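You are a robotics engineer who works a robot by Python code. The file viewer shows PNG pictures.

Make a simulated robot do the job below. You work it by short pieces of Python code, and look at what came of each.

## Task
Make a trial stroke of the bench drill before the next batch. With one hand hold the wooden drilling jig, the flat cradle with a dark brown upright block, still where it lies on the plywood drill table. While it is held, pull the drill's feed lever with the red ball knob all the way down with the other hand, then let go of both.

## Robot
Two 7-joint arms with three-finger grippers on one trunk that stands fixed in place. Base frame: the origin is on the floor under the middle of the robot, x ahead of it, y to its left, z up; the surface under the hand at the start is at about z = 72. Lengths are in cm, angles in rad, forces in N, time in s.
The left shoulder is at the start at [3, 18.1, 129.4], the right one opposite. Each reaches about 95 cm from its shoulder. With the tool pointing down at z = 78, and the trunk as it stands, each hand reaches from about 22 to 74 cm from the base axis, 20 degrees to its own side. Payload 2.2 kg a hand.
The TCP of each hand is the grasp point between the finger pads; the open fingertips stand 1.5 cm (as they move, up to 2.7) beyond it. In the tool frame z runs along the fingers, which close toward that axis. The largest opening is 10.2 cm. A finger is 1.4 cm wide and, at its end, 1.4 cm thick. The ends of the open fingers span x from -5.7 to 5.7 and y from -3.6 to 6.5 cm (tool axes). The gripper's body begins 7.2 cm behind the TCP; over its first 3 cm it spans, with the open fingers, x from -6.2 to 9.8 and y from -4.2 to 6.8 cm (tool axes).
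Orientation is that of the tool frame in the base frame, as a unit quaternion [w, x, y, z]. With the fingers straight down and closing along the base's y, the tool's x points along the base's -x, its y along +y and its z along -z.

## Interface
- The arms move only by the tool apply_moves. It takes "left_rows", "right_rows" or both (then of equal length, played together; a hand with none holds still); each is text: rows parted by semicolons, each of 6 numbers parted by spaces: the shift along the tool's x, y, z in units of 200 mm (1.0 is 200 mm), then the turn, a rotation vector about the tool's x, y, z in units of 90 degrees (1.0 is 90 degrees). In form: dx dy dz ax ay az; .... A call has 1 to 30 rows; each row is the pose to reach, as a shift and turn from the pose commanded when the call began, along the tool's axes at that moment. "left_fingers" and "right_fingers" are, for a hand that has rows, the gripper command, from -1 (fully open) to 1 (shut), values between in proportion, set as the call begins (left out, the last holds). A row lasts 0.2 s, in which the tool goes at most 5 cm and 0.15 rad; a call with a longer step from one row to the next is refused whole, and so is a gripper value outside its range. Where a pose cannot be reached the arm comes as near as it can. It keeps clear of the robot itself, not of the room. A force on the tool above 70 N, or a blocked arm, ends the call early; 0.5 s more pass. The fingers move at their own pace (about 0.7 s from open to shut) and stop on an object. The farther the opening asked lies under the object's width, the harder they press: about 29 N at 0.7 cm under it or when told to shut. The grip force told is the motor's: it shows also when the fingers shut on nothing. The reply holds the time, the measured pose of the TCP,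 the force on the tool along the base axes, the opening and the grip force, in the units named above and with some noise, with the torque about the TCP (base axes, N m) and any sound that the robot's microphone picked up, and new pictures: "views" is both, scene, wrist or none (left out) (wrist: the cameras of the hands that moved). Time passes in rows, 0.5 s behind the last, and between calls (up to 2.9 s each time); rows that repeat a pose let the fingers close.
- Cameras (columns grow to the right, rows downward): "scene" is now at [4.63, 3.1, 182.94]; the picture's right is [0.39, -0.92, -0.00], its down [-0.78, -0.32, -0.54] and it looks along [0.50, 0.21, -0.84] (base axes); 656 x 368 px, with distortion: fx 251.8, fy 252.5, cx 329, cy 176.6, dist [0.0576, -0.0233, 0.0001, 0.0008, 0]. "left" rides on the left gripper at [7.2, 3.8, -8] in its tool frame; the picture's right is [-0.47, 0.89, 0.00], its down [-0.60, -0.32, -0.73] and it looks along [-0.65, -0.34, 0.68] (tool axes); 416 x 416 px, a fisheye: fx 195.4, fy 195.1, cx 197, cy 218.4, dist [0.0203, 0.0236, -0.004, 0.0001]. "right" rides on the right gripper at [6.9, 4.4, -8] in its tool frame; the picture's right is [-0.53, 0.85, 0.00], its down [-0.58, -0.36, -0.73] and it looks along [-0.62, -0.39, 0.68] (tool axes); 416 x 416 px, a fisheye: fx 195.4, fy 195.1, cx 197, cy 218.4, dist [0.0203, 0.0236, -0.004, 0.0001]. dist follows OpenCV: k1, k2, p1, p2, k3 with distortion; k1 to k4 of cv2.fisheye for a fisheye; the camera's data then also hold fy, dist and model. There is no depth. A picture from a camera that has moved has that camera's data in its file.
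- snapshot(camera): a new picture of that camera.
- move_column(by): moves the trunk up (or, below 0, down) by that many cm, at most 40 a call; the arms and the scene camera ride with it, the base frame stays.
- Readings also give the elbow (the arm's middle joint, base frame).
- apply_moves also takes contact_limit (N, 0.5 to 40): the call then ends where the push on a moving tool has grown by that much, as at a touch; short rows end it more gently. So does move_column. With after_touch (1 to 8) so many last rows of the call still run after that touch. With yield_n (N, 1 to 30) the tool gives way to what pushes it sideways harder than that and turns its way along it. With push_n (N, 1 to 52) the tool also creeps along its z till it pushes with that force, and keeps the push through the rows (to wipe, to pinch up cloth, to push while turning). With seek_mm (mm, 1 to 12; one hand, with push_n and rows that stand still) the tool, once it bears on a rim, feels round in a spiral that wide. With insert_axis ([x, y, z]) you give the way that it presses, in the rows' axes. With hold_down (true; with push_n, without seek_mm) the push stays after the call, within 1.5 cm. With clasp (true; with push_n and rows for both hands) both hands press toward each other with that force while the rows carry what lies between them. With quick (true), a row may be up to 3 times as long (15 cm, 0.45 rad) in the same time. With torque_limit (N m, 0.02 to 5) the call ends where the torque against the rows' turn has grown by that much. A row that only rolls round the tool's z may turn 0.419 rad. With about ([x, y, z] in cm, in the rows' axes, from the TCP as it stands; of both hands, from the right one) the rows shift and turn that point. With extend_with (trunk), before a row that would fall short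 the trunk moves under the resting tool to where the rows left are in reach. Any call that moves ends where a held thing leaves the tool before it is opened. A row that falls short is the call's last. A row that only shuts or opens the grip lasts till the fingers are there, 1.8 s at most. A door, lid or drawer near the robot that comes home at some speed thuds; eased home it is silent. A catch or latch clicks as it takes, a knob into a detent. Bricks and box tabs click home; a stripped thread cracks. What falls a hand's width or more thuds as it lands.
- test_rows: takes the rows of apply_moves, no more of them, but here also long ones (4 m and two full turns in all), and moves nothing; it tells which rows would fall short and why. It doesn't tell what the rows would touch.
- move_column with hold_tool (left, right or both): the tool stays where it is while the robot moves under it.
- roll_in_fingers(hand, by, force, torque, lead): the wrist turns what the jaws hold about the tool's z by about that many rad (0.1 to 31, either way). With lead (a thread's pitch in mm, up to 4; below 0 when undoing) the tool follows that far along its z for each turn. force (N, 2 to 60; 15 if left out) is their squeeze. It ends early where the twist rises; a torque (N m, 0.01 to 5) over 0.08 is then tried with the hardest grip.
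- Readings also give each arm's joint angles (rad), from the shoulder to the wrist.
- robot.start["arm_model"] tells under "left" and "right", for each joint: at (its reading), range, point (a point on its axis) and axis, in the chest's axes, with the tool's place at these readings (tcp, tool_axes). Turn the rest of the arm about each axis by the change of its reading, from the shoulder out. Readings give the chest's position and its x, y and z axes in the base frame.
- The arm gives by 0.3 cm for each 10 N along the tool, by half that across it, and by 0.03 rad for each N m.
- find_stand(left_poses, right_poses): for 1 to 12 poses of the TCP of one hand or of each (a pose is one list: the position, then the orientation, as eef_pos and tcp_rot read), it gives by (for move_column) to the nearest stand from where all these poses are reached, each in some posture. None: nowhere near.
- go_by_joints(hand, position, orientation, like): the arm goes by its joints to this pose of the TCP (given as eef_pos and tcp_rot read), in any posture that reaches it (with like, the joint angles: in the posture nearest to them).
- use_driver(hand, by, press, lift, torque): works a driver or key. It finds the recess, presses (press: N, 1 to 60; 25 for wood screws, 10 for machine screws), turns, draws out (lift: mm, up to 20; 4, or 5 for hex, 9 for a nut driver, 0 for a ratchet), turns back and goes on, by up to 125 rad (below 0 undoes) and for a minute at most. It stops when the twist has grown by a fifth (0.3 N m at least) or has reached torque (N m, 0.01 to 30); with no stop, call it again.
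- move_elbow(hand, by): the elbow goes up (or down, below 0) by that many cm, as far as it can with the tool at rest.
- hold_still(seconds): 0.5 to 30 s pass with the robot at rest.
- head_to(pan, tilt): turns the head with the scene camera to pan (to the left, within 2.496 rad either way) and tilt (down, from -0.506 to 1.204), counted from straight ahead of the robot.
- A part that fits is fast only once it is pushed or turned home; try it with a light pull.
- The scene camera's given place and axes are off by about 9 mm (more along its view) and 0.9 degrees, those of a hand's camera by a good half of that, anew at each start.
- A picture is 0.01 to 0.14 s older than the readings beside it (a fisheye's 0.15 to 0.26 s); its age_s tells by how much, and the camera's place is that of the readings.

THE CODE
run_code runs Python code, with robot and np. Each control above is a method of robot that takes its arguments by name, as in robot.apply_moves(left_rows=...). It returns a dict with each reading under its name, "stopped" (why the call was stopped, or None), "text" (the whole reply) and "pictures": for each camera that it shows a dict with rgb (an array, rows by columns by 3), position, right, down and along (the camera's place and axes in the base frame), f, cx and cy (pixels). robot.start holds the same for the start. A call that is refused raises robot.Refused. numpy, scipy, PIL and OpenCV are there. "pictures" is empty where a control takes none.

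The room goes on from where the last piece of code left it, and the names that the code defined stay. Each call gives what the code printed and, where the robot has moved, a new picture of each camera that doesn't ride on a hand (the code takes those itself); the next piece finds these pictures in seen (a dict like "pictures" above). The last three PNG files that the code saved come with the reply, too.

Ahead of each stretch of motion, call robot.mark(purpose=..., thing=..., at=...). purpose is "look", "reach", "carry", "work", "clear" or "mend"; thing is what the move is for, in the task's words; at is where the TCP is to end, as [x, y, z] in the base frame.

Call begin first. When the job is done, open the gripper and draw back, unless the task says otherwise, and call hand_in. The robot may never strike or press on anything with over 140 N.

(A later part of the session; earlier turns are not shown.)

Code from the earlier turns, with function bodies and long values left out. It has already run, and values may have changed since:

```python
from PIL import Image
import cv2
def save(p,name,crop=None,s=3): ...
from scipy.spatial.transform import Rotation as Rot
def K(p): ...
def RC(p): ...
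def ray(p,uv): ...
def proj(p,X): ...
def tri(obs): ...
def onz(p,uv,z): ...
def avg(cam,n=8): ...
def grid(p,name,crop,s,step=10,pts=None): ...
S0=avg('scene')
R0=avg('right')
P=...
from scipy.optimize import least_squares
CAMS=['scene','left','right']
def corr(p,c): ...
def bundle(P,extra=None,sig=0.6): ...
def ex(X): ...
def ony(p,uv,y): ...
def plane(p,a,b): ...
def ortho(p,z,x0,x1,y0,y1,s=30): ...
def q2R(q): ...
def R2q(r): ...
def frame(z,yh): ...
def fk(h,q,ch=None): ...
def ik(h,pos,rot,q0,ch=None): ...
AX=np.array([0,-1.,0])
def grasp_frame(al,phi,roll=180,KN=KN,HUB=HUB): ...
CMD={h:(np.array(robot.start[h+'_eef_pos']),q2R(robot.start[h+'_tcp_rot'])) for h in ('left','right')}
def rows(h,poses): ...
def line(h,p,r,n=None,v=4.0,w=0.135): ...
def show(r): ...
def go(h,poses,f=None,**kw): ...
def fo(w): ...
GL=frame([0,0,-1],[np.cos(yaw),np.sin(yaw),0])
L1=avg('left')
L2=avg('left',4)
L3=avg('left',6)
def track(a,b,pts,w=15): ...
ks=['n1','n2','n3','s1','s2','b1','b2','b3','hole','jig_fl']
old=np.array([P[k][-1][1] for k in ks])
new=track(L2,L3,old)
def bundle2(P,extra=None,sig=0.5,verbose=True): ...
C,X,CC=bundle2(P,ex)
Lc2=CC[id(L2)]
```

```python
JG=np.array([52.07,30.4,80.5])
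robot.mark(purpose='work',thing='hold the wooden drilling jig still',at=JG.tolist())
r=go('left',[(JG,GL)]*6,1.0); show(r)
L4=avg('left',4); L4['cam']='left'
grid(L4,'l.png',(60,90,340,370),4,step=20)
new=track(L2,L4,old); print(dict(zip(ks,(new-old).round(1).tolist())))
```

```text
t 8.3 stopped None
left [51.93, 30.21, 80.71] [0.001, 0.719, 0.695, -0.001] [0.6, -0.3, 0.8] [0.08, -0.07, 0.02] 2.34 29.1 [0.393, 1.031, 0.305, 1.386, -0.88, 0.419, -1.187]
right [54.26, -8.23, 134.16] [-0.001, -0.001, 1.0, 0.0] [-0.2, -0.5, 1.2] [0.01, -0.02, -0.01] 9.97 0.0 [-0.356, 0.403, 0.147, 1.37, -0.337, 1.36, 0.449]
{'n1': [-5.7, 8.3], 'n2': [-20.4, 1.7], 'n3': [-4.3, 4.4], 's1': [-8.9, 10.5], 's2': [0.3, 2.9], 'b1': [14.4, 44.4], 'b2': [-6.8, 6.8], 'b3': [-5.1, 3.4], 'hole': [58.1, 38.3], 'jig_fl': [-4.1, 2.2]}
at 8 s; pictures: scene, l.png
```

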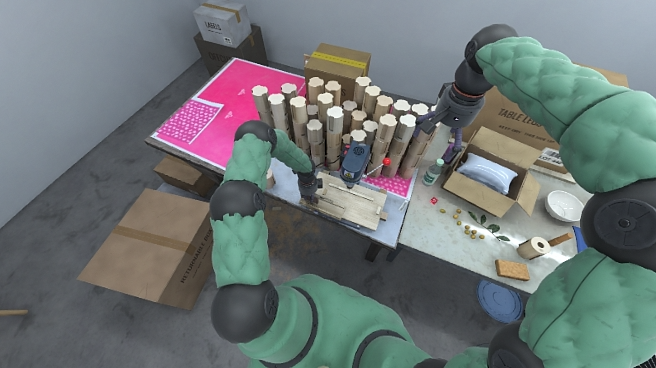

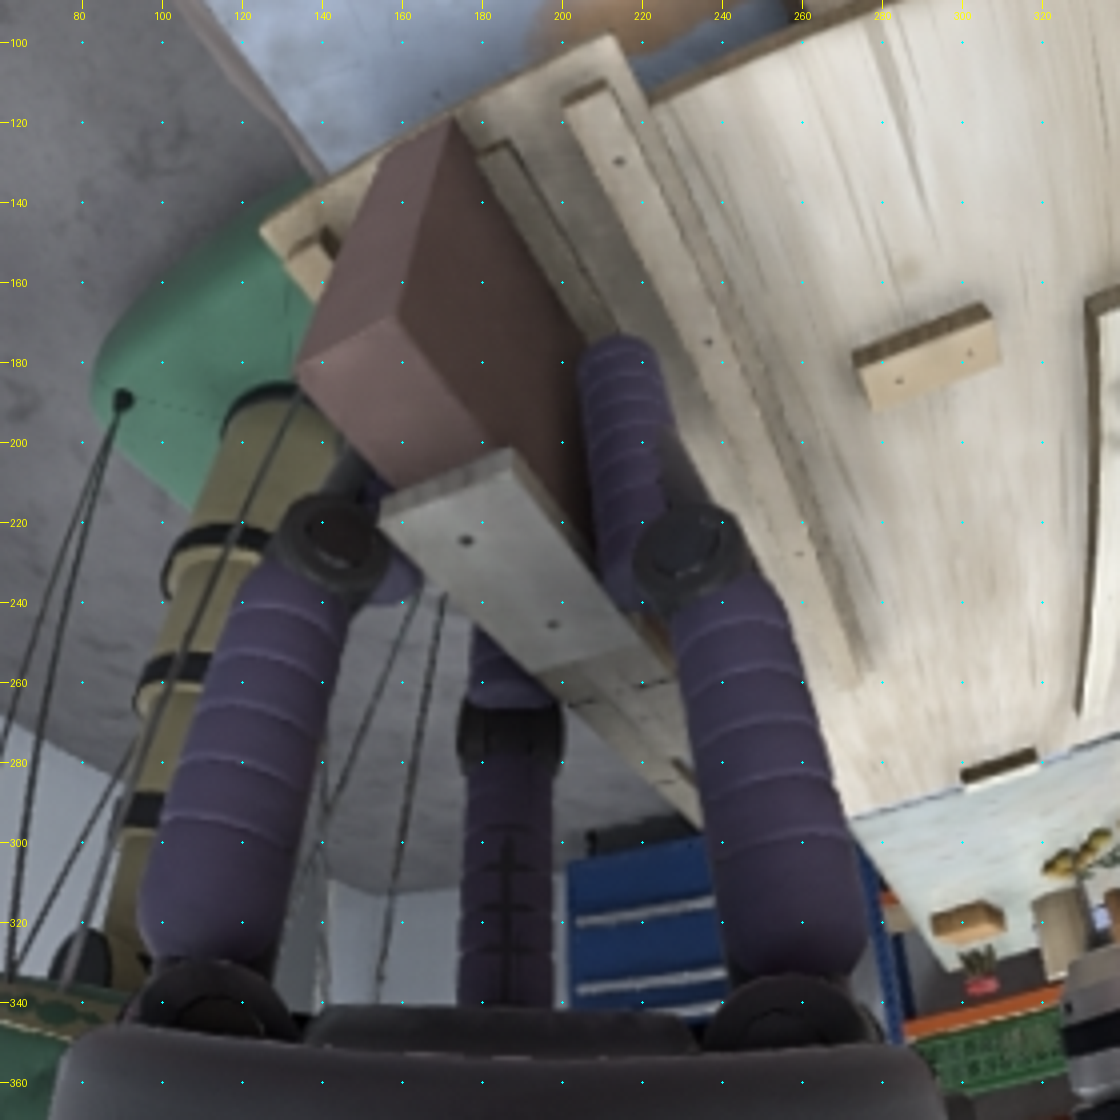

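```python
r=go('left',[(JG,GL)]*4,push_n=8,hold_down=True); show(r); print(r['text'][-600:])
KN=X['knob'].copy(); HUB=np.array([61.5,8.83,95.8])
G=grasp_frame(20,10,180,KN,HUB)
pre=KN-G.apply([0,0,9]); print(pre,G.as_matrix(),pre+G.apply([6.9,4.4,-8]))
ps=line('right',pre,G); print(len(ps)); print(robot.test_rows(right_rows=rows('right',ps))['text'])
```

```text
t 9.3 stopped None
left [51.91, 30.22, 80.67] [0.003, 0.72, 0.694, 0.001] [-4.3, -1.6, 10.2] [-0.04, -0.23, -0.03] 2.34 28.1 [0.394, 1.031, 0.307, 1.384, -0.883, 0.414, -1.187]
right [54.17, -8.32, 134.22] [-0.001, -0.001, 1.0, 0.0] [-0.1, 0.5, 0.1] [0.01, 0.01, 0.01] 9.97 0.0 [-0.354, 0.407, 0.145, 1.368, -0.335, 1.36, 0.449]
ight_eef_pos: [54.17, -8.32, 134.22]
right_tcp_rot: [-0.001, -0.001, 1.0, 0.0]
right_wrist_force: [-0.1, 0.5, 0.1]
right_mean force: [0.34, 0.02, -0.24]
right_moment: [0.01, 0.01, 0.01]
right_grip_width: 9.97
right_finger_force: 0.0
right_joint angles: [-0.354, 0.407, 0.145, 1.368, -0.335, 1.36, 0.449]
right_elbow: [22.05, -22.06, 160.82]
left joints allow a turn about the tool's z of: [1.745, -4.538]
trunk travel left (down, up): [-37.8, 16.2]
chest position: [0.17, 0.0, 129.19]
chest axes: [[1.0, 0.0001, -0.0025], [-0.0001, 1.0, -0.0003], [0.0025, 0.0003, 1.0]]
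head pan, tilt: [0.396, 0.995]
[ 68.61  -6.01 102.87] [[-0.2   0.98  0.06]
 [ 0.34  0.01  0.94]
 [ 0.92  0.21 -0.34]] [ 71.06 -11.11 112.81]
21
every row is in reach
at 9 s; pictures: scene
```

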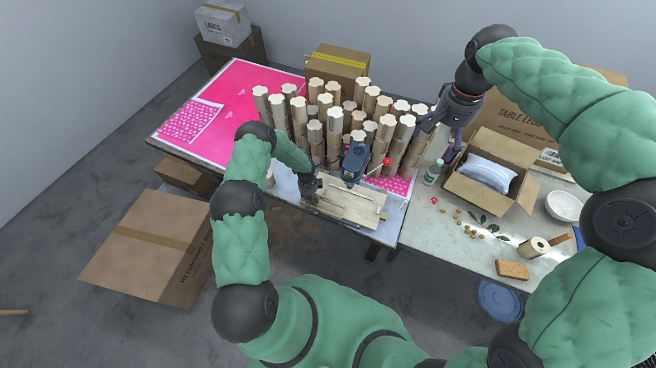

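```python
L5=avg('left',4); L5['cam']='left'
robot.mark(purpose='reach',thing="red ball knob of the drill's feed lever",at=KN.round(1).tolist())
r=go('right',ps,fo(7.0)); show(r)
R1=avg('right',6); R1['cam']='right'
save(R1,'r.png',s=2.4)
```

```text
t 14.6 stopped None
left [51.95, 30.22, 80.67] [0.003, 0.72, 0.694, 0.001] [-1.4, 0.3, 7.3] [0.0, -0.21, -0.07] 2.34 28.3 [0.394, 1.03, 0.311, 1.386, -0.887, 0.412, -1.183]
right [68.57, -6.08, 103.09] [-0.343, 0.53, 0.624, 0.461] [-0.1, 0.3, -0.4] [-0.01, -0.04, -0.03] 6.73 0.0 [0.232, 1.215, 0.201, 0.859, 0.932, 1.237, 0.661]
at 15 s; pictures: scene, r.png
```

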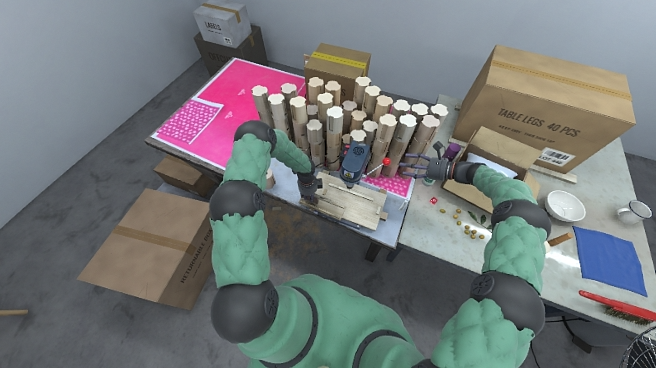

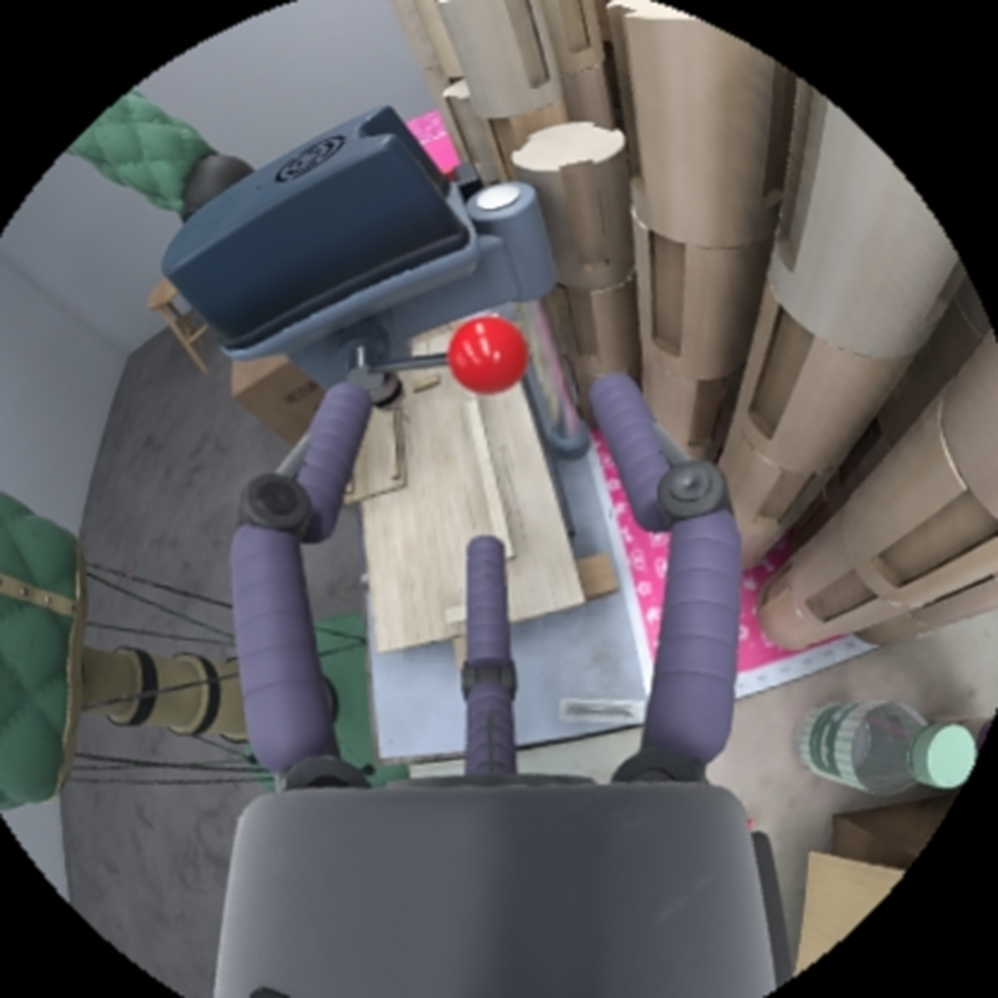

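```python
Rc=corr(R1,C[2])
grid(Rc,'r.png',(110,100,240,200),8,pts=[X['knob'],X['hub'],HUB,[X['cap'][0],8.83,X['cap'][2]]])
grid(Rc,'r2.png',(110,40,290,290),4,pts=[X[k] for k in ('vent','tab_nr','tab_fr','fence_l','fence_r','stop_l','jig_fr','jig_nr')])
def ball(p,guess,rad):
    im=p['rgb'].astype(int); m=((im[...,0]-np.maximum(im[...,1],im[...,2]))>70).astype(np.uint8)
    yy,xx=np.mgrid[:m.shape[0],:m.shape[1]]; m[np.hypot(xx-guess[0],yy-guess[1])>rad]=0
    c=max(cv2.findContours(m,cv2.RETR_EXTERNAL,cv2.CHAIN_APPROX_NONE)[0],key=len); return cv2.fitEllipse(c)
print(ball(R1,(203,148),22),ball(R0,(270,130),10))
grid(R0,'r0.png',(255,70,305,140),14,step=5)
```

```text
((202.73622131347656, 147.18389892578125), (30.977182388305664, 32.50162124633789), 89.82736206054688) ((270.2539978027344, 130.3656005859375), (12.933900833129883, 13.560586929321289), 128.947509765625)
at 15 s; pictures: r.png, r2.png, r0.png
```

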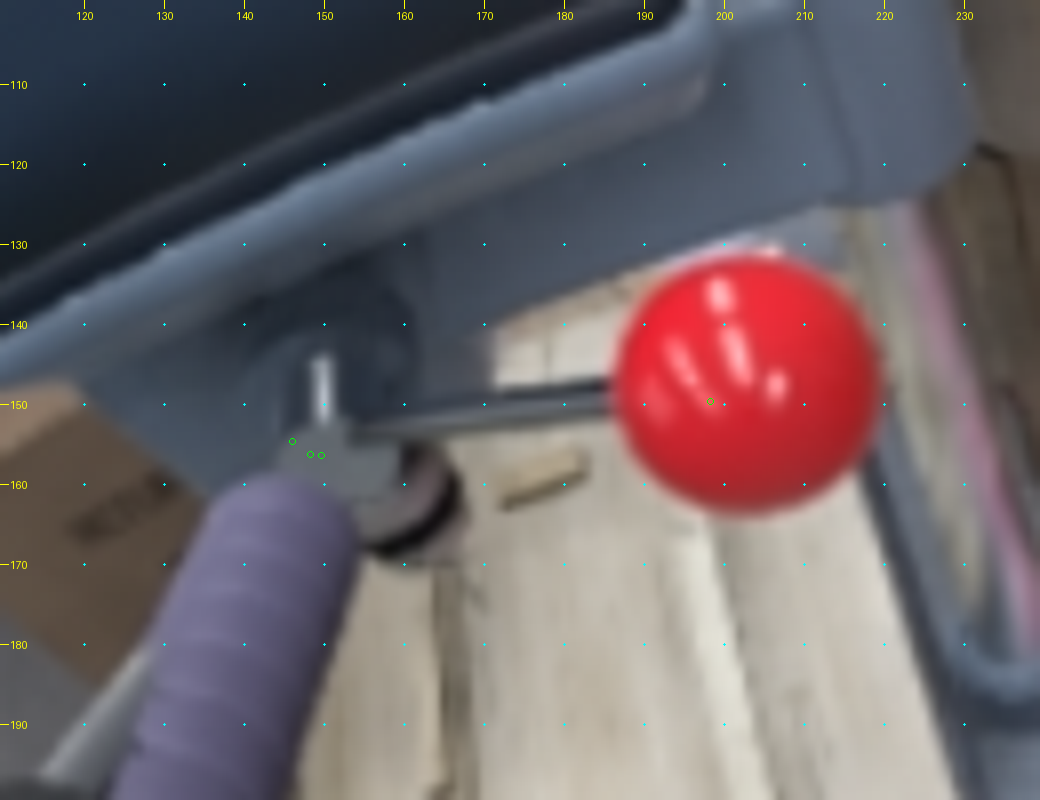

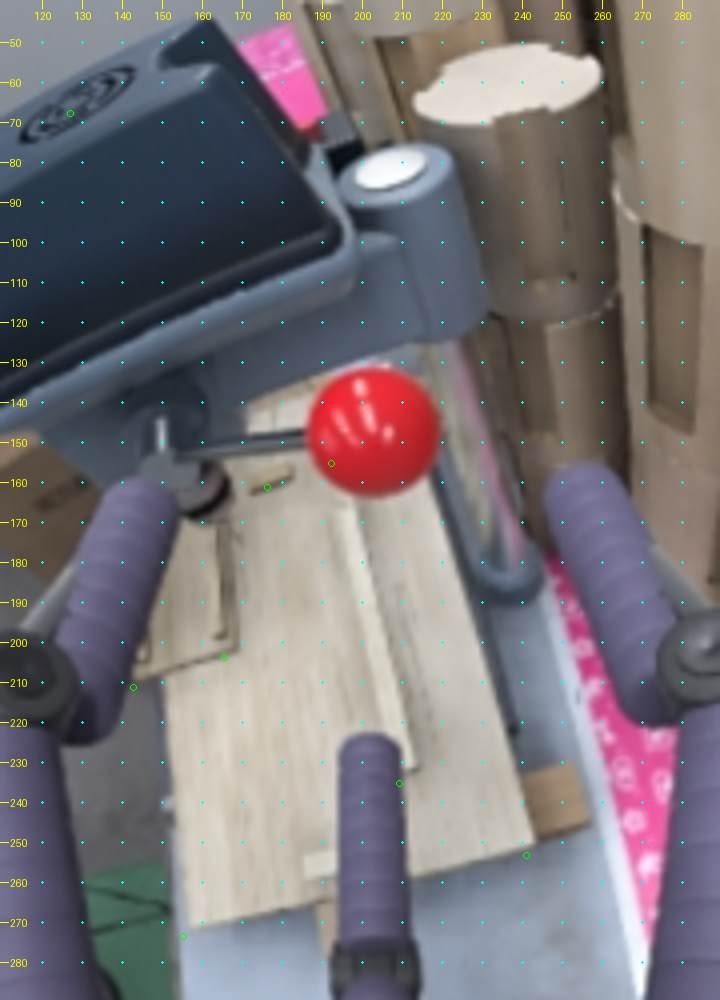

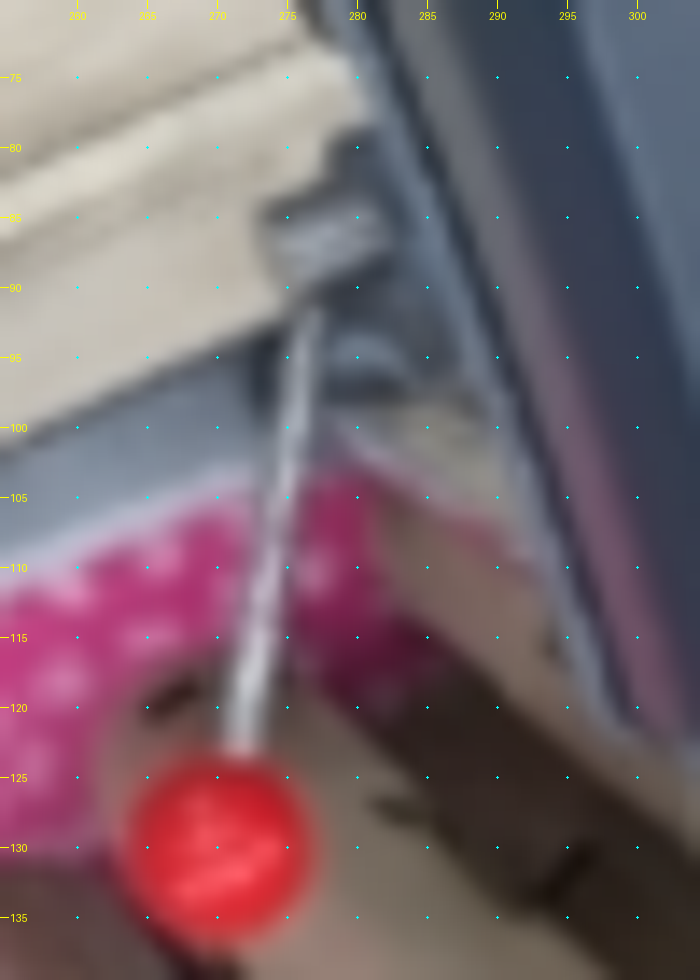

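```python
P['knob'].append((R1,(202.8,147.3)))
P['vent'].append((R1,(128.8,65.6)))
P['tab_nr'].append((R1,(156.7,271.2)))
P['tab_fr'].append((R1,(243,250.3)))
P['stop_l'].append((R1,(177.3,159)))
P['hubend']=[(R0,(274.3,88)),(R1,(151.7,158.5))]
P['bottle']=[(S0,(439.7,161.3)),(R0,(218.3,189.3)),(R1,(395.5,314))]
C,X,CC=bundle2(P,ex)
Rc=CC[id(R1)]
p1=np.array(r['right_eef_pos']); r1=q2R(r['right_tcp_rot'])
def intool(cam,uv,zt,p,rr):
    o,d=ray(cam,uv); o=rr.inv().apply(o-p); d=rr.inv().apply(d); return o+d*(zt-o[2])/d[2]
for zt in (1.4,1.75,2.1):
    pts=np.array([intool(Rc,uv,zt,p1,r1) for uv in [(255.5,165),(144,168),(201.7,229.5)]]); c=pts.mean(0); print(zt,c,np.linalg.norm(pts-c,axis=1))
print('knob in tool',r1.inv().apply(X['knob']-p1),'diam',33/195.3*np.linalg.norm(X['knob']-Rc['position']))
```

```text
[[ 0.51  0.77 -0.21 -0.37  1.62  0.27]
 [ 0.38 -0.14 -0.38 -0.08  0.32 -0.14]
 [-0.15  0.03 -0.63 -0.09 -0.04 -0.21]
 [ 0.03  0.04 -0.01 -0.02  0.08  0.02]
 [ 0.    0.02  0.03 -0.03  0.12 -0.06]
 [ 0.   -0.04 -0.07  0.14  0.09 -0.13]
 [-0.04  0.05  0.   -0.16 -0.1   0.08]
 [ 0.18 -0.07  0.05  0.07 -0.02  0.09]
 [-0.08  0.02 -0.14 -0.06 -0.01 -0.07]]
knob [69.41  2.42 99.77] 0.3
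hub [61.52  8.85 96.34] 0.3
vent [ 64.57  13.7  106.83] 0.3
tab_nr [50.18 -2.79 75.27] 0.4
tab_fr [69.46 -2.82 75.3 ] 0.5
tab_fl [69.42 33.03 75.27] 0.5
bolt [49.26  5.02 74.3 ] 0.3
fence_l [64.01 25.27 75.9 ] 0.9
fence_r [64.    2.43 75.9 ] 0.2
stop_r [59.72 -1.4  75.83] 0.2
stop_l [59.31 25.55 75.65] 0.4
jig_nr [48.45 13.33 75.8 ] 0.3
jig_fr [55.14 13.04 76.07] 0.5
jig_nl [48.72 34.82 75.09] 0.1
white [52.58 30.99 82.78] 0.7
warn [ 54.27  13.88 104.46] 0.3
die [ 76.64 -24.95  72.38] 0.3
sw1 [ 66.96  19.45 100.37] 0.1
sw2 [ 69.93  19.67 100.75] 0.2
w1 [51.76 32.84 82.71] 0.4
w2 [53.47 32.72 82.65] 0.2
w3 [51.61 29.12 82.64] 0.3
w4 [53.25 29.03 82.7 ] 0.5
cap [61.78 17.7  95.8 ] 0.2
jig_fl [56.25 34.59 75.65] 0.2
n1 [52.4  32.04 82.61] 0.0
n2 [52.45 30.04 82.63] 0.2
n3 [55.37 32.87 76.4 ] 0.0
s1 [58.51 25.51 75.75] 0.0
s2 [60.22 25.44 75.7 ] 0.1
b1 [52.1  34.84 82.33] 0.3
b2 [53.28 34.68 82.12] 0.4
b3 [53.36 34.72 75.96] 0.0
hole [52.   19.3  82.33] 0.1
hubend [61.71  8.11 95.62] 0.2
bottle [ 87.88 -20.34  87.96] 0.3
1.4 [0.47 0.31 1.4 ] [3.88 3.88 3.92]
1.75 [0.23 0.17 1.75] [4.01 4.02 4.06]
2.1 [-0.01  0.02  2.1 ] [4.15 4.16 4.2 ]
knob in tool [-0.28  0.23  9.15] diam 3.325615761948258
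at 15 s; pictures: none, as the robot has not moved
```

```python
KN=X['knob'].copy(); HUB=np.array([61.73,8.1,95.68])
off=p1-CMD['right'][0]; print(off)
tgt=KN-off-r1.apply([0.1,0.08,0])
robot.mark(purpose='reach',thing="red ball knob of the drill's feed lever",at=KN.round(1).tolist())
r=go('right',line('right',tgt,G,n=7)); show(r)
R2=avg('right',4); R2['cam']='right'
e=ball(R2,(200,215),45); print(e)
p2=np.array(r['right_eef_pos']); r2=q2R(r['right_tcp_rot'])
o,d=ray(corr(R2,C[2]),e[0]); dist=1.665/np.sin((np.mean(e[1])+1)/2/195.3); print('knob',o+d*dist,'in tool',r2.inv().apply(o+d*dist-p2))
save(R2,'r.png',s=2.4)
```

```text
[-0.04 -0.07  0.22]
t 16.3 stopped None
left [51.96, 30.22, 80.67] [0.003, 0.72, 0.694, 0.001] [-0.6, -0.4, 8.0] [-0.01, -0.19, -0.07] 2.34 28.5 [0.394, 1.028, 0.311, 1.386, -0.887, 0.412, -1.182]
right [69.27, 2.39, 99.61] [-0.343, 0.53, 0.624, 0.461] [0.3, -0.5, -0.4] [0.03, 0.0, -0.01] 6.73 0.0 [0.127, 1.354, 0.195, 0.766, 0.997, 1.152, 0.674]
((202.3323211669922, 207.97303771972656), (49.610538482666016, 50.45787811279297), 37.07534408569336)
knob [69.62  3.02 99.1 ] in tool [-0.32  0.24  0.79]
at 16 s; pictures: scene, r.png
```

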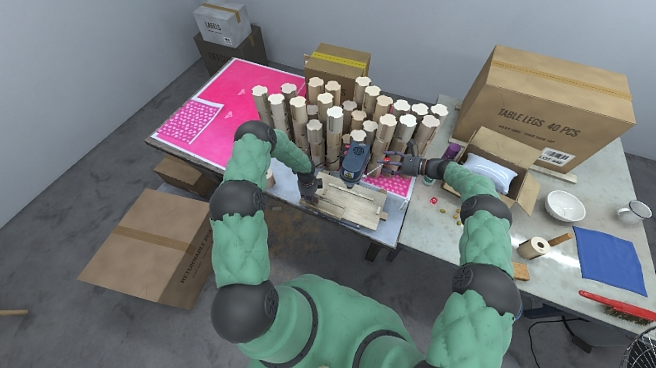

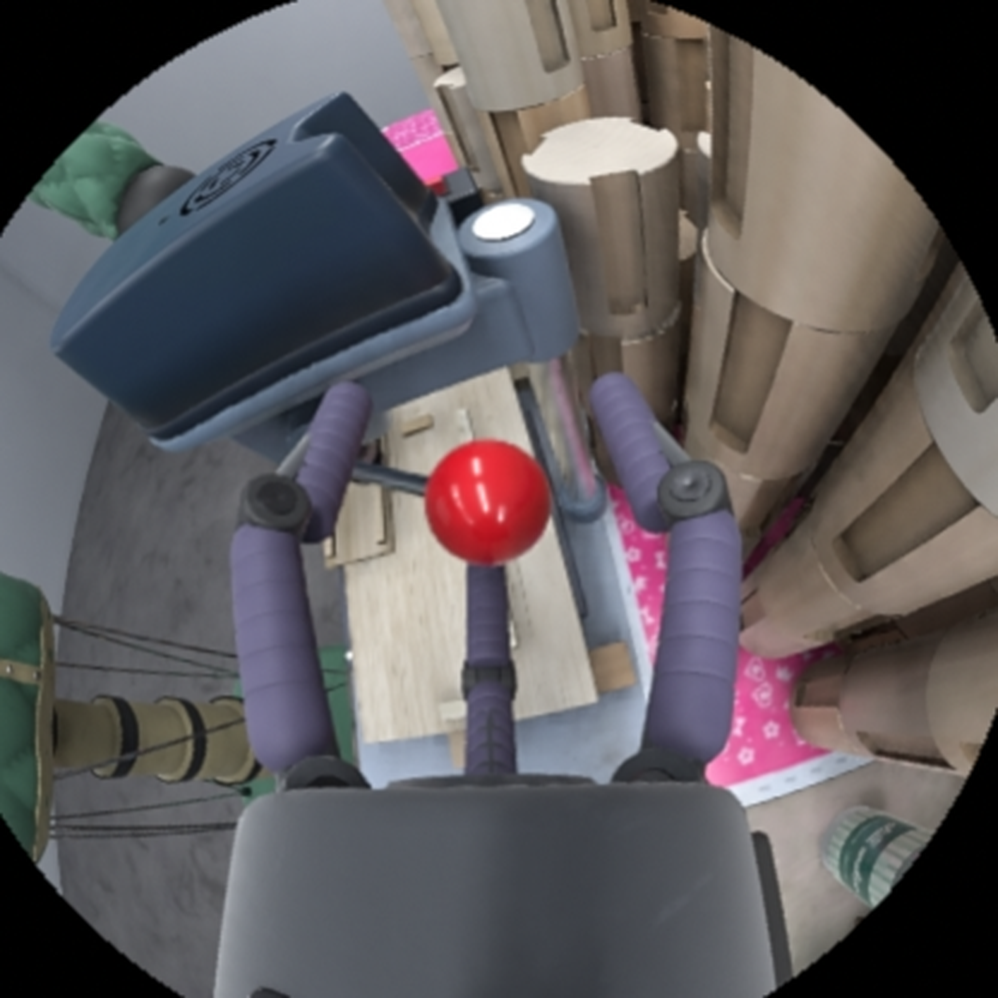

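```python
def ball2(p,guess,rad):
    im=cv2.resize(p['rgb'],None,fx=4,fy=4,interpolation=cv2.INTER_CUBIC).astype(float)
    m=((im[...,0]/(im.sum(2)+1))>0.52).astype(np.uint8)
    yy,xx=np.mgrid[:m.shape[0],:m.shape[1]]; m[np.hypot(xx/4-guess[0],yy/4-guess[1])>rad]=0
    c=max(cv2.findContours(m,cv2.RETR_EXTERNAL,cv2.CHAIN_APPROX_NONE)[0],key=len); e=cv2.fitEllipse(cv2.convexHull(c))
    return (np.array(e[0])+.5)/4-.5,np.array(e[1])/4
b1=ball2(R1,(203,148),22);b2=ball2(R2,(202,208),32);print(b1,b2)
Kt,err=tri([(corr(R1,C[2]),b1[0]),(corr(R2,C[2]),b2[0])]); print(Kt,err,r2.inv().apply(Kt-p2))
for cam,b in ((R1,b1),(R2,b2)): print(2*np.linalg.norm(Kt-corr(cam,C[2])['position'])*np.sin(b[1].mean()/2/195.3))
for zt in (1.75,2.0):
    pts=np.array([intool(corr(R2,C[2]),uv,zt,p2,r2) for uv in [(255.5,165),(144,168),(201.7,229.5)]]); c=pts.mean(0); print(zt,c,np.linalg.norm(pts-c,axis=1))
```

```text
(array([202.83, 147.36]), array([30.9 , 32.83])) (array([202.61, 208.47]), array([50.3 , 51.19]))
[69.55  2.94 99.26] [0.11, 0.11] [-0.19  0.21  0.65]
3.322012025810021
3.2690104837610683
1.75 [0.3  0.49 1.75] [3.97 3.99 4.02]
2.0 [0.12 0.39 2.  ] [4.07 4.08 4.12]
at 16 s; pictures: none, as the robot has not moved
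```

```python
tgt2=CMD['right'][0]+r2.apply([-0.25,-0.17,0.55])
robot.mark(purpose='reach',thing="red ball knob of the drill's feed lever",at=tgt2.round(1).tolist())
r=go('right',[(tgt2,G)]*5,1.0); show(r)
R3=avg('right',4); R3['cam']='right'; b3=ball2(R3,(202,218),34); print(b3)
save(R3,'r.png',s=2.4)
```

```text
t 17.4 stopped None
left [51.96, 30.22, 80.67] [0.003, 0.72, 0.694, 0.001] [-3.1, -0.5, 7.9] [0.11, -0.19, 0.02] 2.34 27.9 [0.394, 1.028, 0.311, 1.386, -0.887, 0.412, -1.182]
right [69.41, 2.84, 99.29] [-0.343, 0.53, 0.623, 0.462] [2.7, 0.7, 1.8] [0.09, 0.06, 0.19] 3.07 28.9 [0.124, 1.367, 0.194, 0.756, 1.002, 1.148, 0.674]
(array([201.24, 216.2 ]), array([53.39, 53.81]))
at 17 s; pictures: scene, r.png
```

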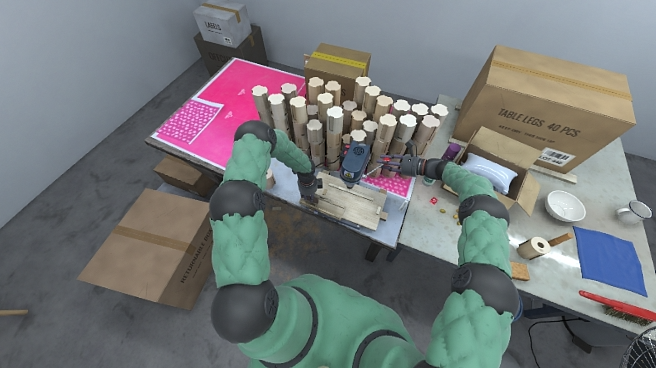

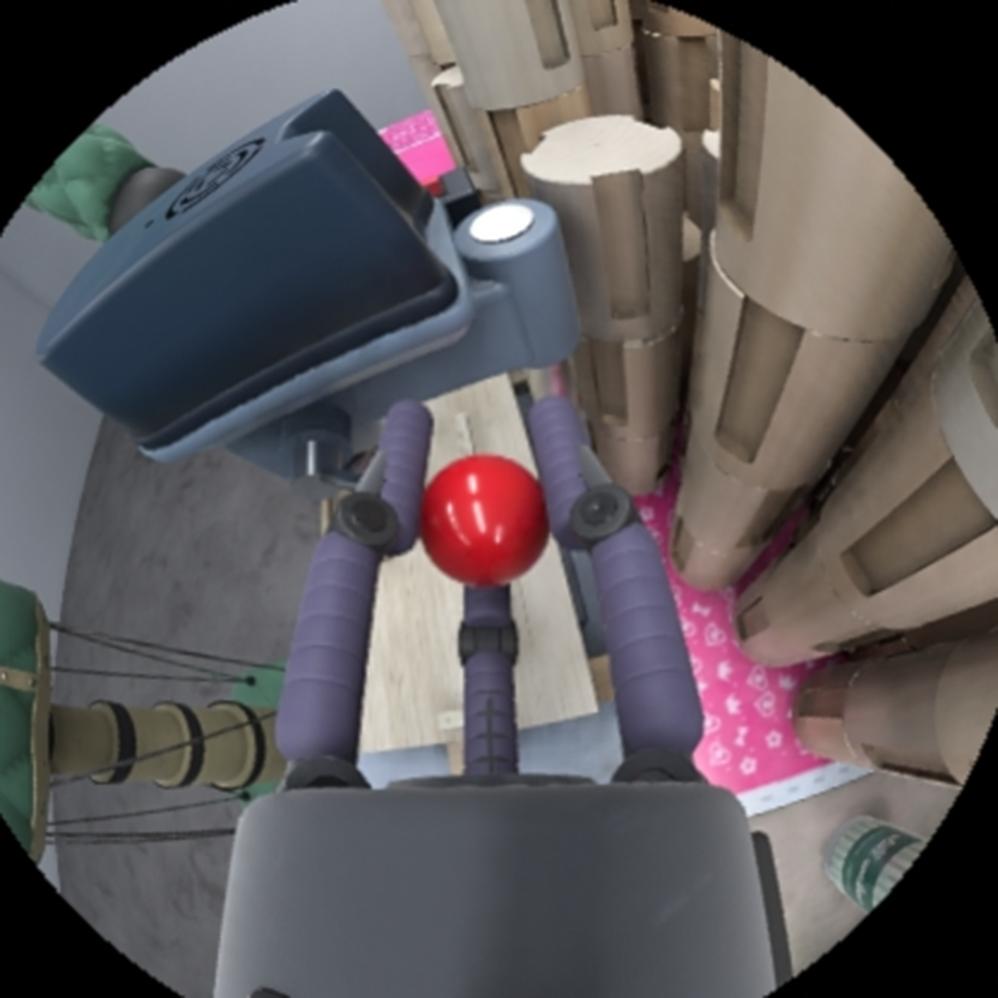

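```python
grid(corr(R3,C[2]),'r.png',(100,150,180,230),11,pts=[X['hubend'],X['hubend']+[0,2,0],X['hubend']+[0,0.43,-0.47]])
L6=avg('left',4); L6['cam']='left'; save(L6,'l.png',s=2.4)
```

```text
at 17 s; pictures: r.png, l.png
```

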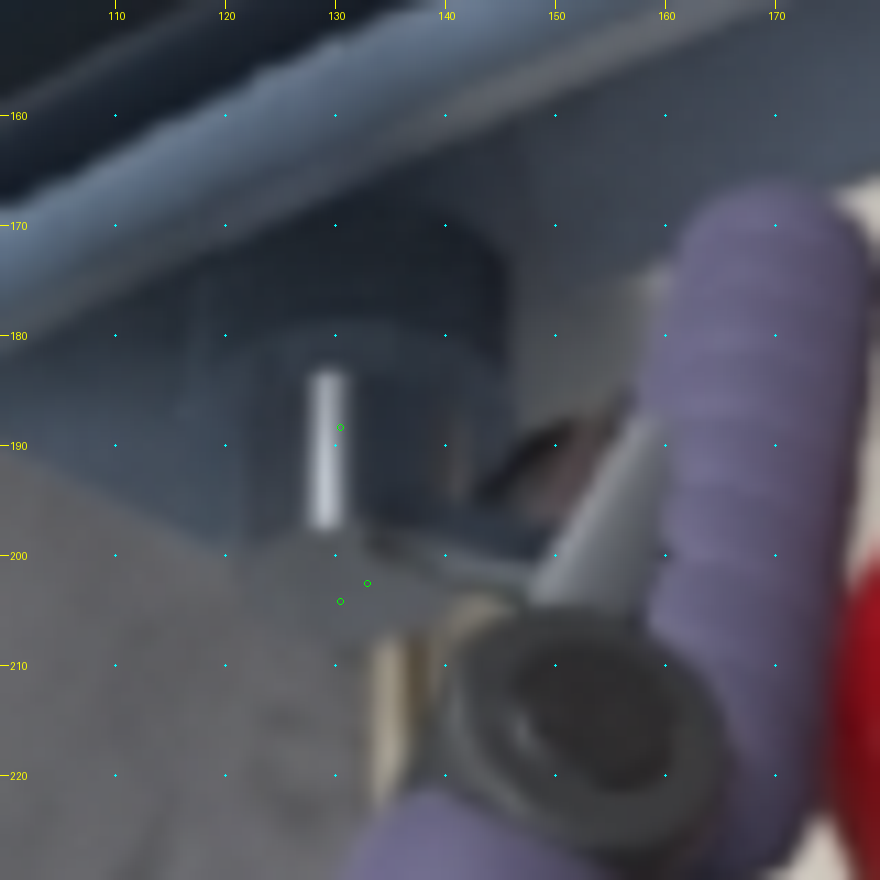

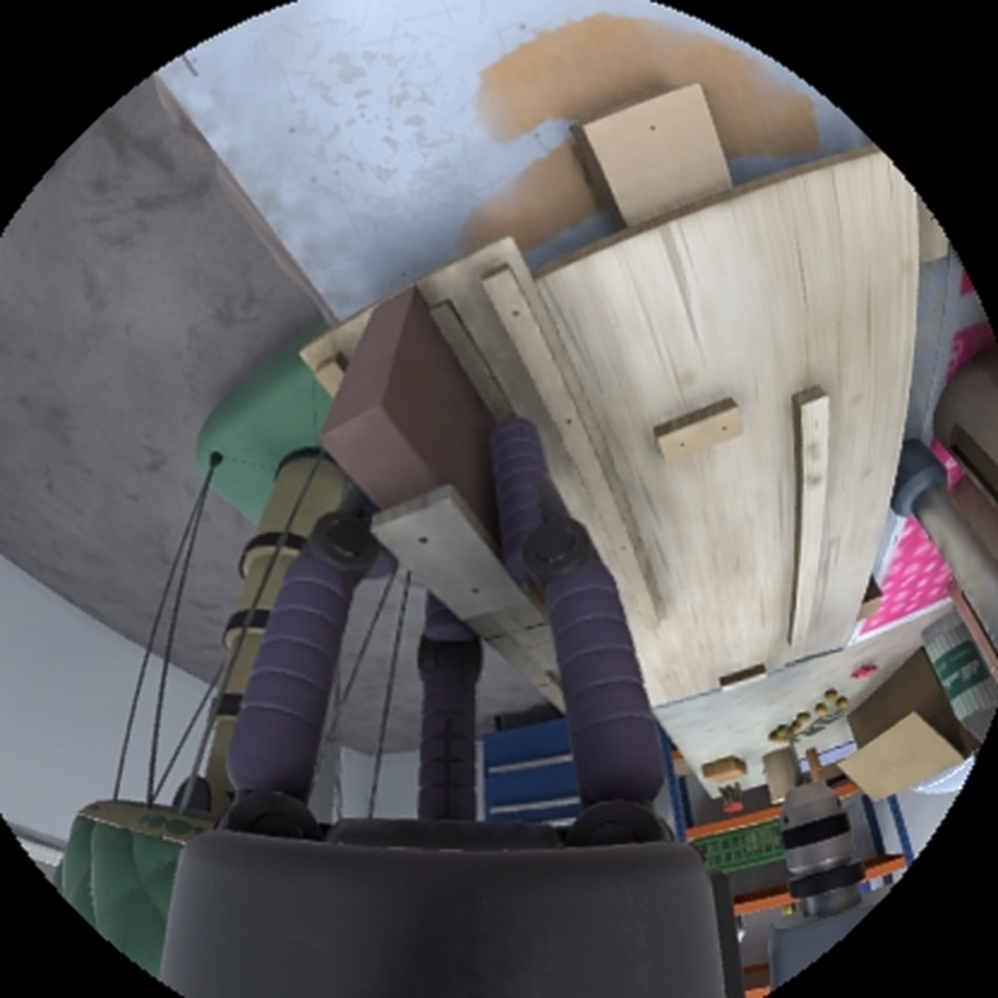

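```python
HC=np.array([61.73,2.84,95.42]); pg=np.array(r['right_eef_pos']); off=pg-CMD['right'][0]; print(off)
A0=np.degrees(np.arctan2(pg[2]-HC[2],pg[0]-HC[0])); RAD=np.hypot(pg[2]-HC[2],pg[0]-HC[0]); print(A0,RAD)
LOG=[]
def state(r):
    p=np.array(r['right_eef_pos']); v=p-HC; a=np.arctan2(v[2],v[0])%(2*np.pi); F=np.array(r.get('right_mean force',r['right_wrist_force']))
    er=np.array([np.cos(a),0,np.sin(a)]); et=np.array([-np.sin(a),0,np.cos(a)])
    s=dict(th=np.degrees(a)-A0,rad=np.hypot(v[0],v[2]),y=p[1],Fr=F@er,Ft=F@et,Fy=F[1]); LOG.append((p,F,s))
    print({k:round(float(x),2) for k,x in s.items()}); return s
def arc(dth,step=3.2,dr=0,dy=0,hc=None):
    p0,r0=CMD['right']; c=(HC if hc is None else hc)-off; c[1]=p0[1]; n=max(2,int(np.ceil(abs(dth)/step))); out=[]; v=p0-c
    for s in np.arange(1,n+1)/n:
        Q=Rot.from_rotvec(AX*np.radians(dth*s)); out.append((c+Q.apply(v*(1+dr*s/np.linalg.norm(v)))+[0,dy*s,0],Q*r0))
    return out
def chuck(*ps):
    ims=[Image.fromarray(p['rgb']).crop((290,230,390,400)).resize((400,680),Image.BICUBIC) for p in ps]
    o=Image.new('RGB',(400*len(ims),680)); [o.paste(im,(400*i,0)) for i,im in enumerate(ims)]; o.save('chuck.png')
state(r)
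ps=arc(35)
robot.mark(purpose='work',thing="pull the drill's feed lever down",at=ps[-1][0].round(1).tolist())
r=go('right',ps,contact_limit=14); show(r); state(r)
L7=avg('left',3); chuck(L6,L7); R4=avg('right',3); save(R4,'r.png',s=2)
```

```text
[ 0.1  -0.04  0.3 ]
26.74382057984229 8.599959302229287
{'th': 0.0, 'rad': 8.6, 'y': 2.84, 'Fr': 2.18, 'Ft': 0.3, 'Fy': 0.3}
t 20.1 stopped None
left [52.11, 30.06, 80.7] [0.003, 0.72, 0.694, 0.001] [-2.0, -0.9, 9.2] [0.17, -0.15, -0.03] 2.34 28.6 [0.394, 1.03, 0.311, 1.384, -0.885, 0.414, -1.185]
right [65.87, 2.89, 103.19] [-0.138, 0.367, 0.696, 0.601] [5.1, 2.6, 5.5] [0.02, 0.03, -0.24] 2.96 28.6 [0.131, 1.0, 0.511, 1.03, 1.346, 1.011, -0.25]
{'th': 35.21, 'rad': 8.8, 'y': 2.89, 'Fr': 7.25, 'Ft': -1.91, 'Fy': 2.6}
at 20 s; pictures: scene, chuck.png, r.png
```

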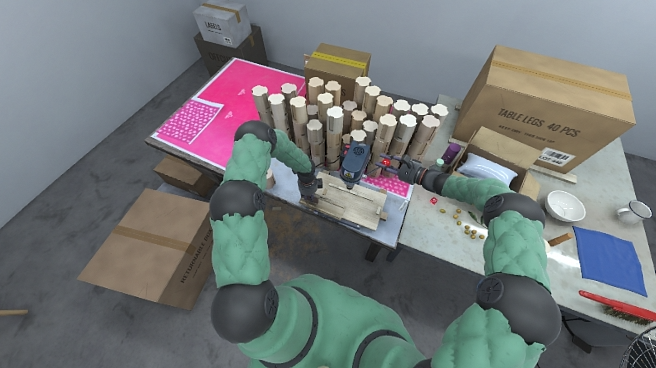

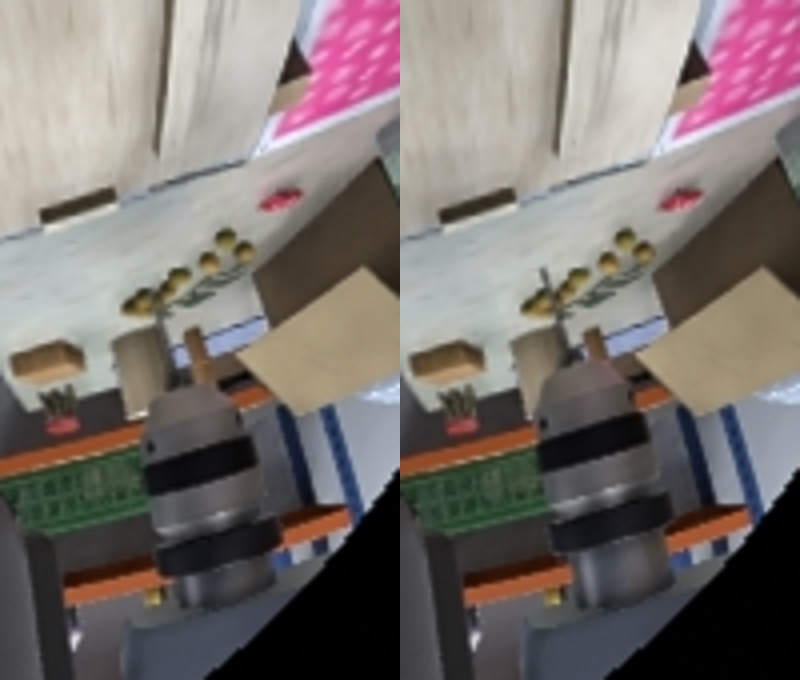

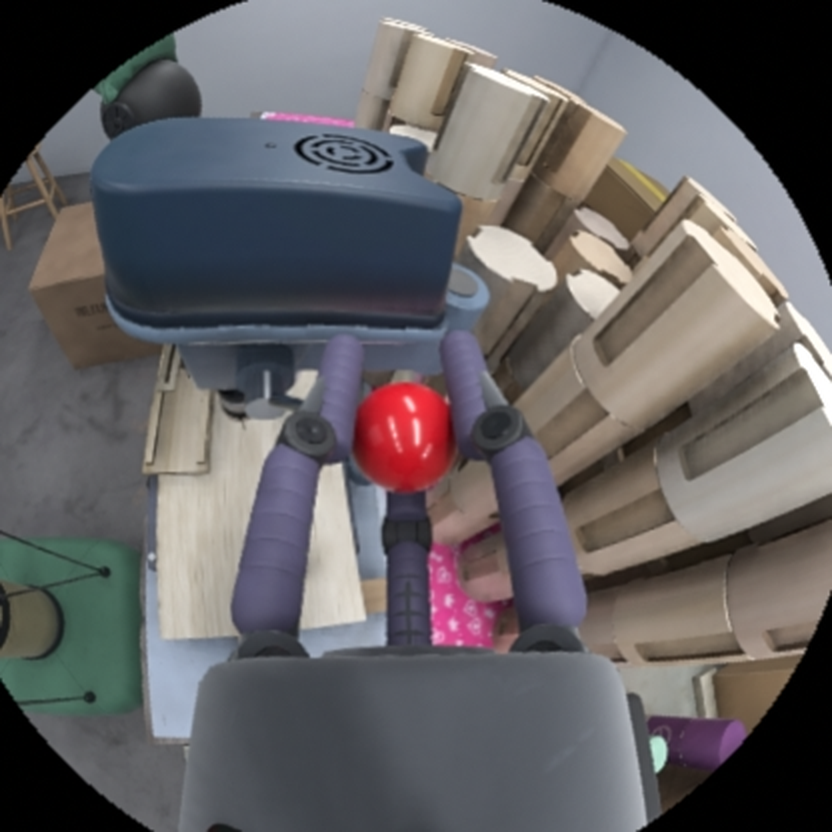

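```python
HC=np.array([61.68,2.84,95.78]); A0=np.degrees(np.arctan2(pg[2]-HC[2],pg[0]-HC[0]))
ps=arc(60,dr=0.1,dy=0.04)
robot.mark(purpose='work',thing="pull the drill's feed lever down",at=ps[-1][0].round(1).tolist())
r=go('right',ps,contact_limit=14); show(r); state(r); print([l for l in r['text'].split('\n') if 'sound' in l or 'stop' in l])
L8=avg('left',3); chuck(L6,L7,L8); R5=avg('right',3); save(R5,'r.png',s=2)
```

```text
t 24.3 stopped None
left [52.14, 30.07, 80.7] [0.003, 0.72, 0.694, 0.001] [-0.6, -0.6, 10.1] [-0.06, -0.18, -0.09] 2.34 28.1 [0.394, 1.031, 0.309, 1.384, -0.883, 0.414, -1.187]
right [57.35, 2.92, 103.02] [0.23, 0.018, 0.673, 0.703] [2.5, -0.1, 2.9] [-0.12, -0.13, 0.07] 2.92 29.6 [0.215, 0.871, 0.89, 1.03, 1.618, 1.304, -1.618]
{'th': 96.46, 'rad': 8.44, 'y': 2.92, 'Fr': 1.21, 'Ft': -3.63, 'Fy': -0.1}
[]
at 24 s; pictures: scene, chuck.png, r.png
```

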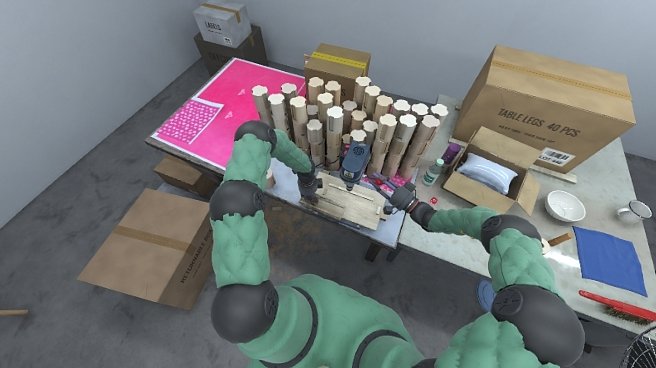

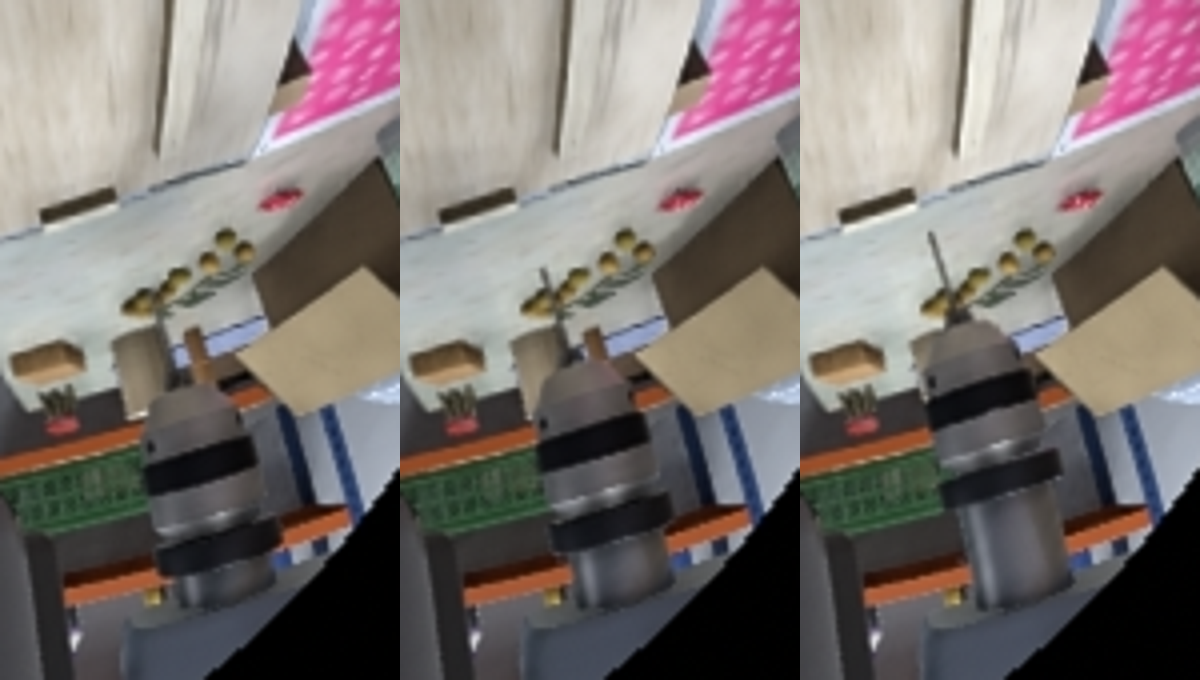

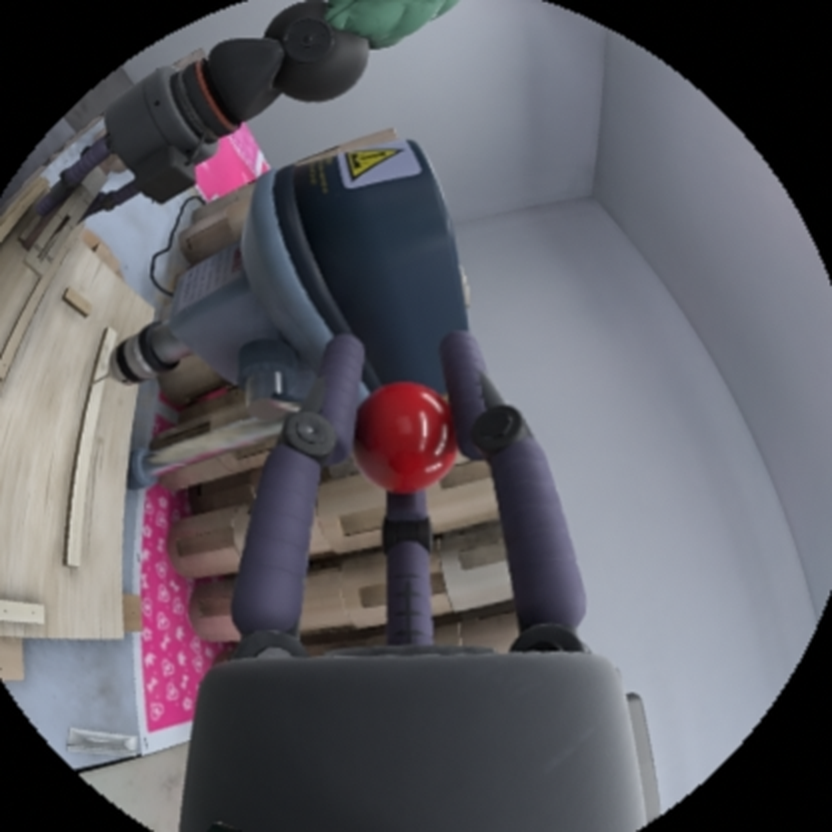

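```python
ps=arc(75,step=2.6)
t=robot.test_rows(right_rows=rows('right',ps))['text']; print(t)
if 'every row' in t:
    robot.mark(purpose='work',thing="pull the drill's feed lever all the way down",at=ps[-1][0].round(1).tolist())
    r=go('right',ps,contact_limit=10); show(r); state(r); print(r['text'][:300])
    L9=avg('left',3); chuck(L6,L8,L9); R6=avg('right',3); save(R6,'r.png',s=2)
```

```text
every row is in reach
t 28.1 stopped stopped in row 16 (right hand): the force on the tool changed by as much as was asked; the commanded pose now lies on the row's line, as far along as the tool got
left [52.14, 30.06, 80.7] [0.004, 0.72, 0.694, 0.001] [-0.3, 0.7, 7.7] [0.0, -0.19, -0.02] 2.34 28.0 [0.394, 1.033, 0.309, 1.381, -0.883, 0.414, -1.185]
right [54.2, 2.86, 99.43] [0.43, -0.203, 0.568, 0.671] [2.0, -0.1, 3.4] [-0.17, -0.12, -0.01] 2.92 28.8 [0.271, 1.096, 0.88, 0.819, 1.497, 1.527, -2.217]
{'th': 129.57, 'rad': 8.32, 'y': 2.86, 'Fr': -0.31, 'Ft': -3.93, 'Fy': -0.1}
t: 28.1
left_eef_pos: [52.14, 30.06, 80.7]
left_tcp_rot: [0.004, 0.72, 0.694, 0.001]
left_wrist_force: [-0.3, 0.7, 7.7]
left_still pressing with: 8
left_moment: [0.0, -0.19, -0.02]
left_grip_width: 2.34
left_finger_force: 28.0
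left_joint angles: [0.394, 1.033, 0.309, 1.381, -0.883, 0.414, -1.185]
le
at 28 s; pictures: scene, chuck.png, r.png
```

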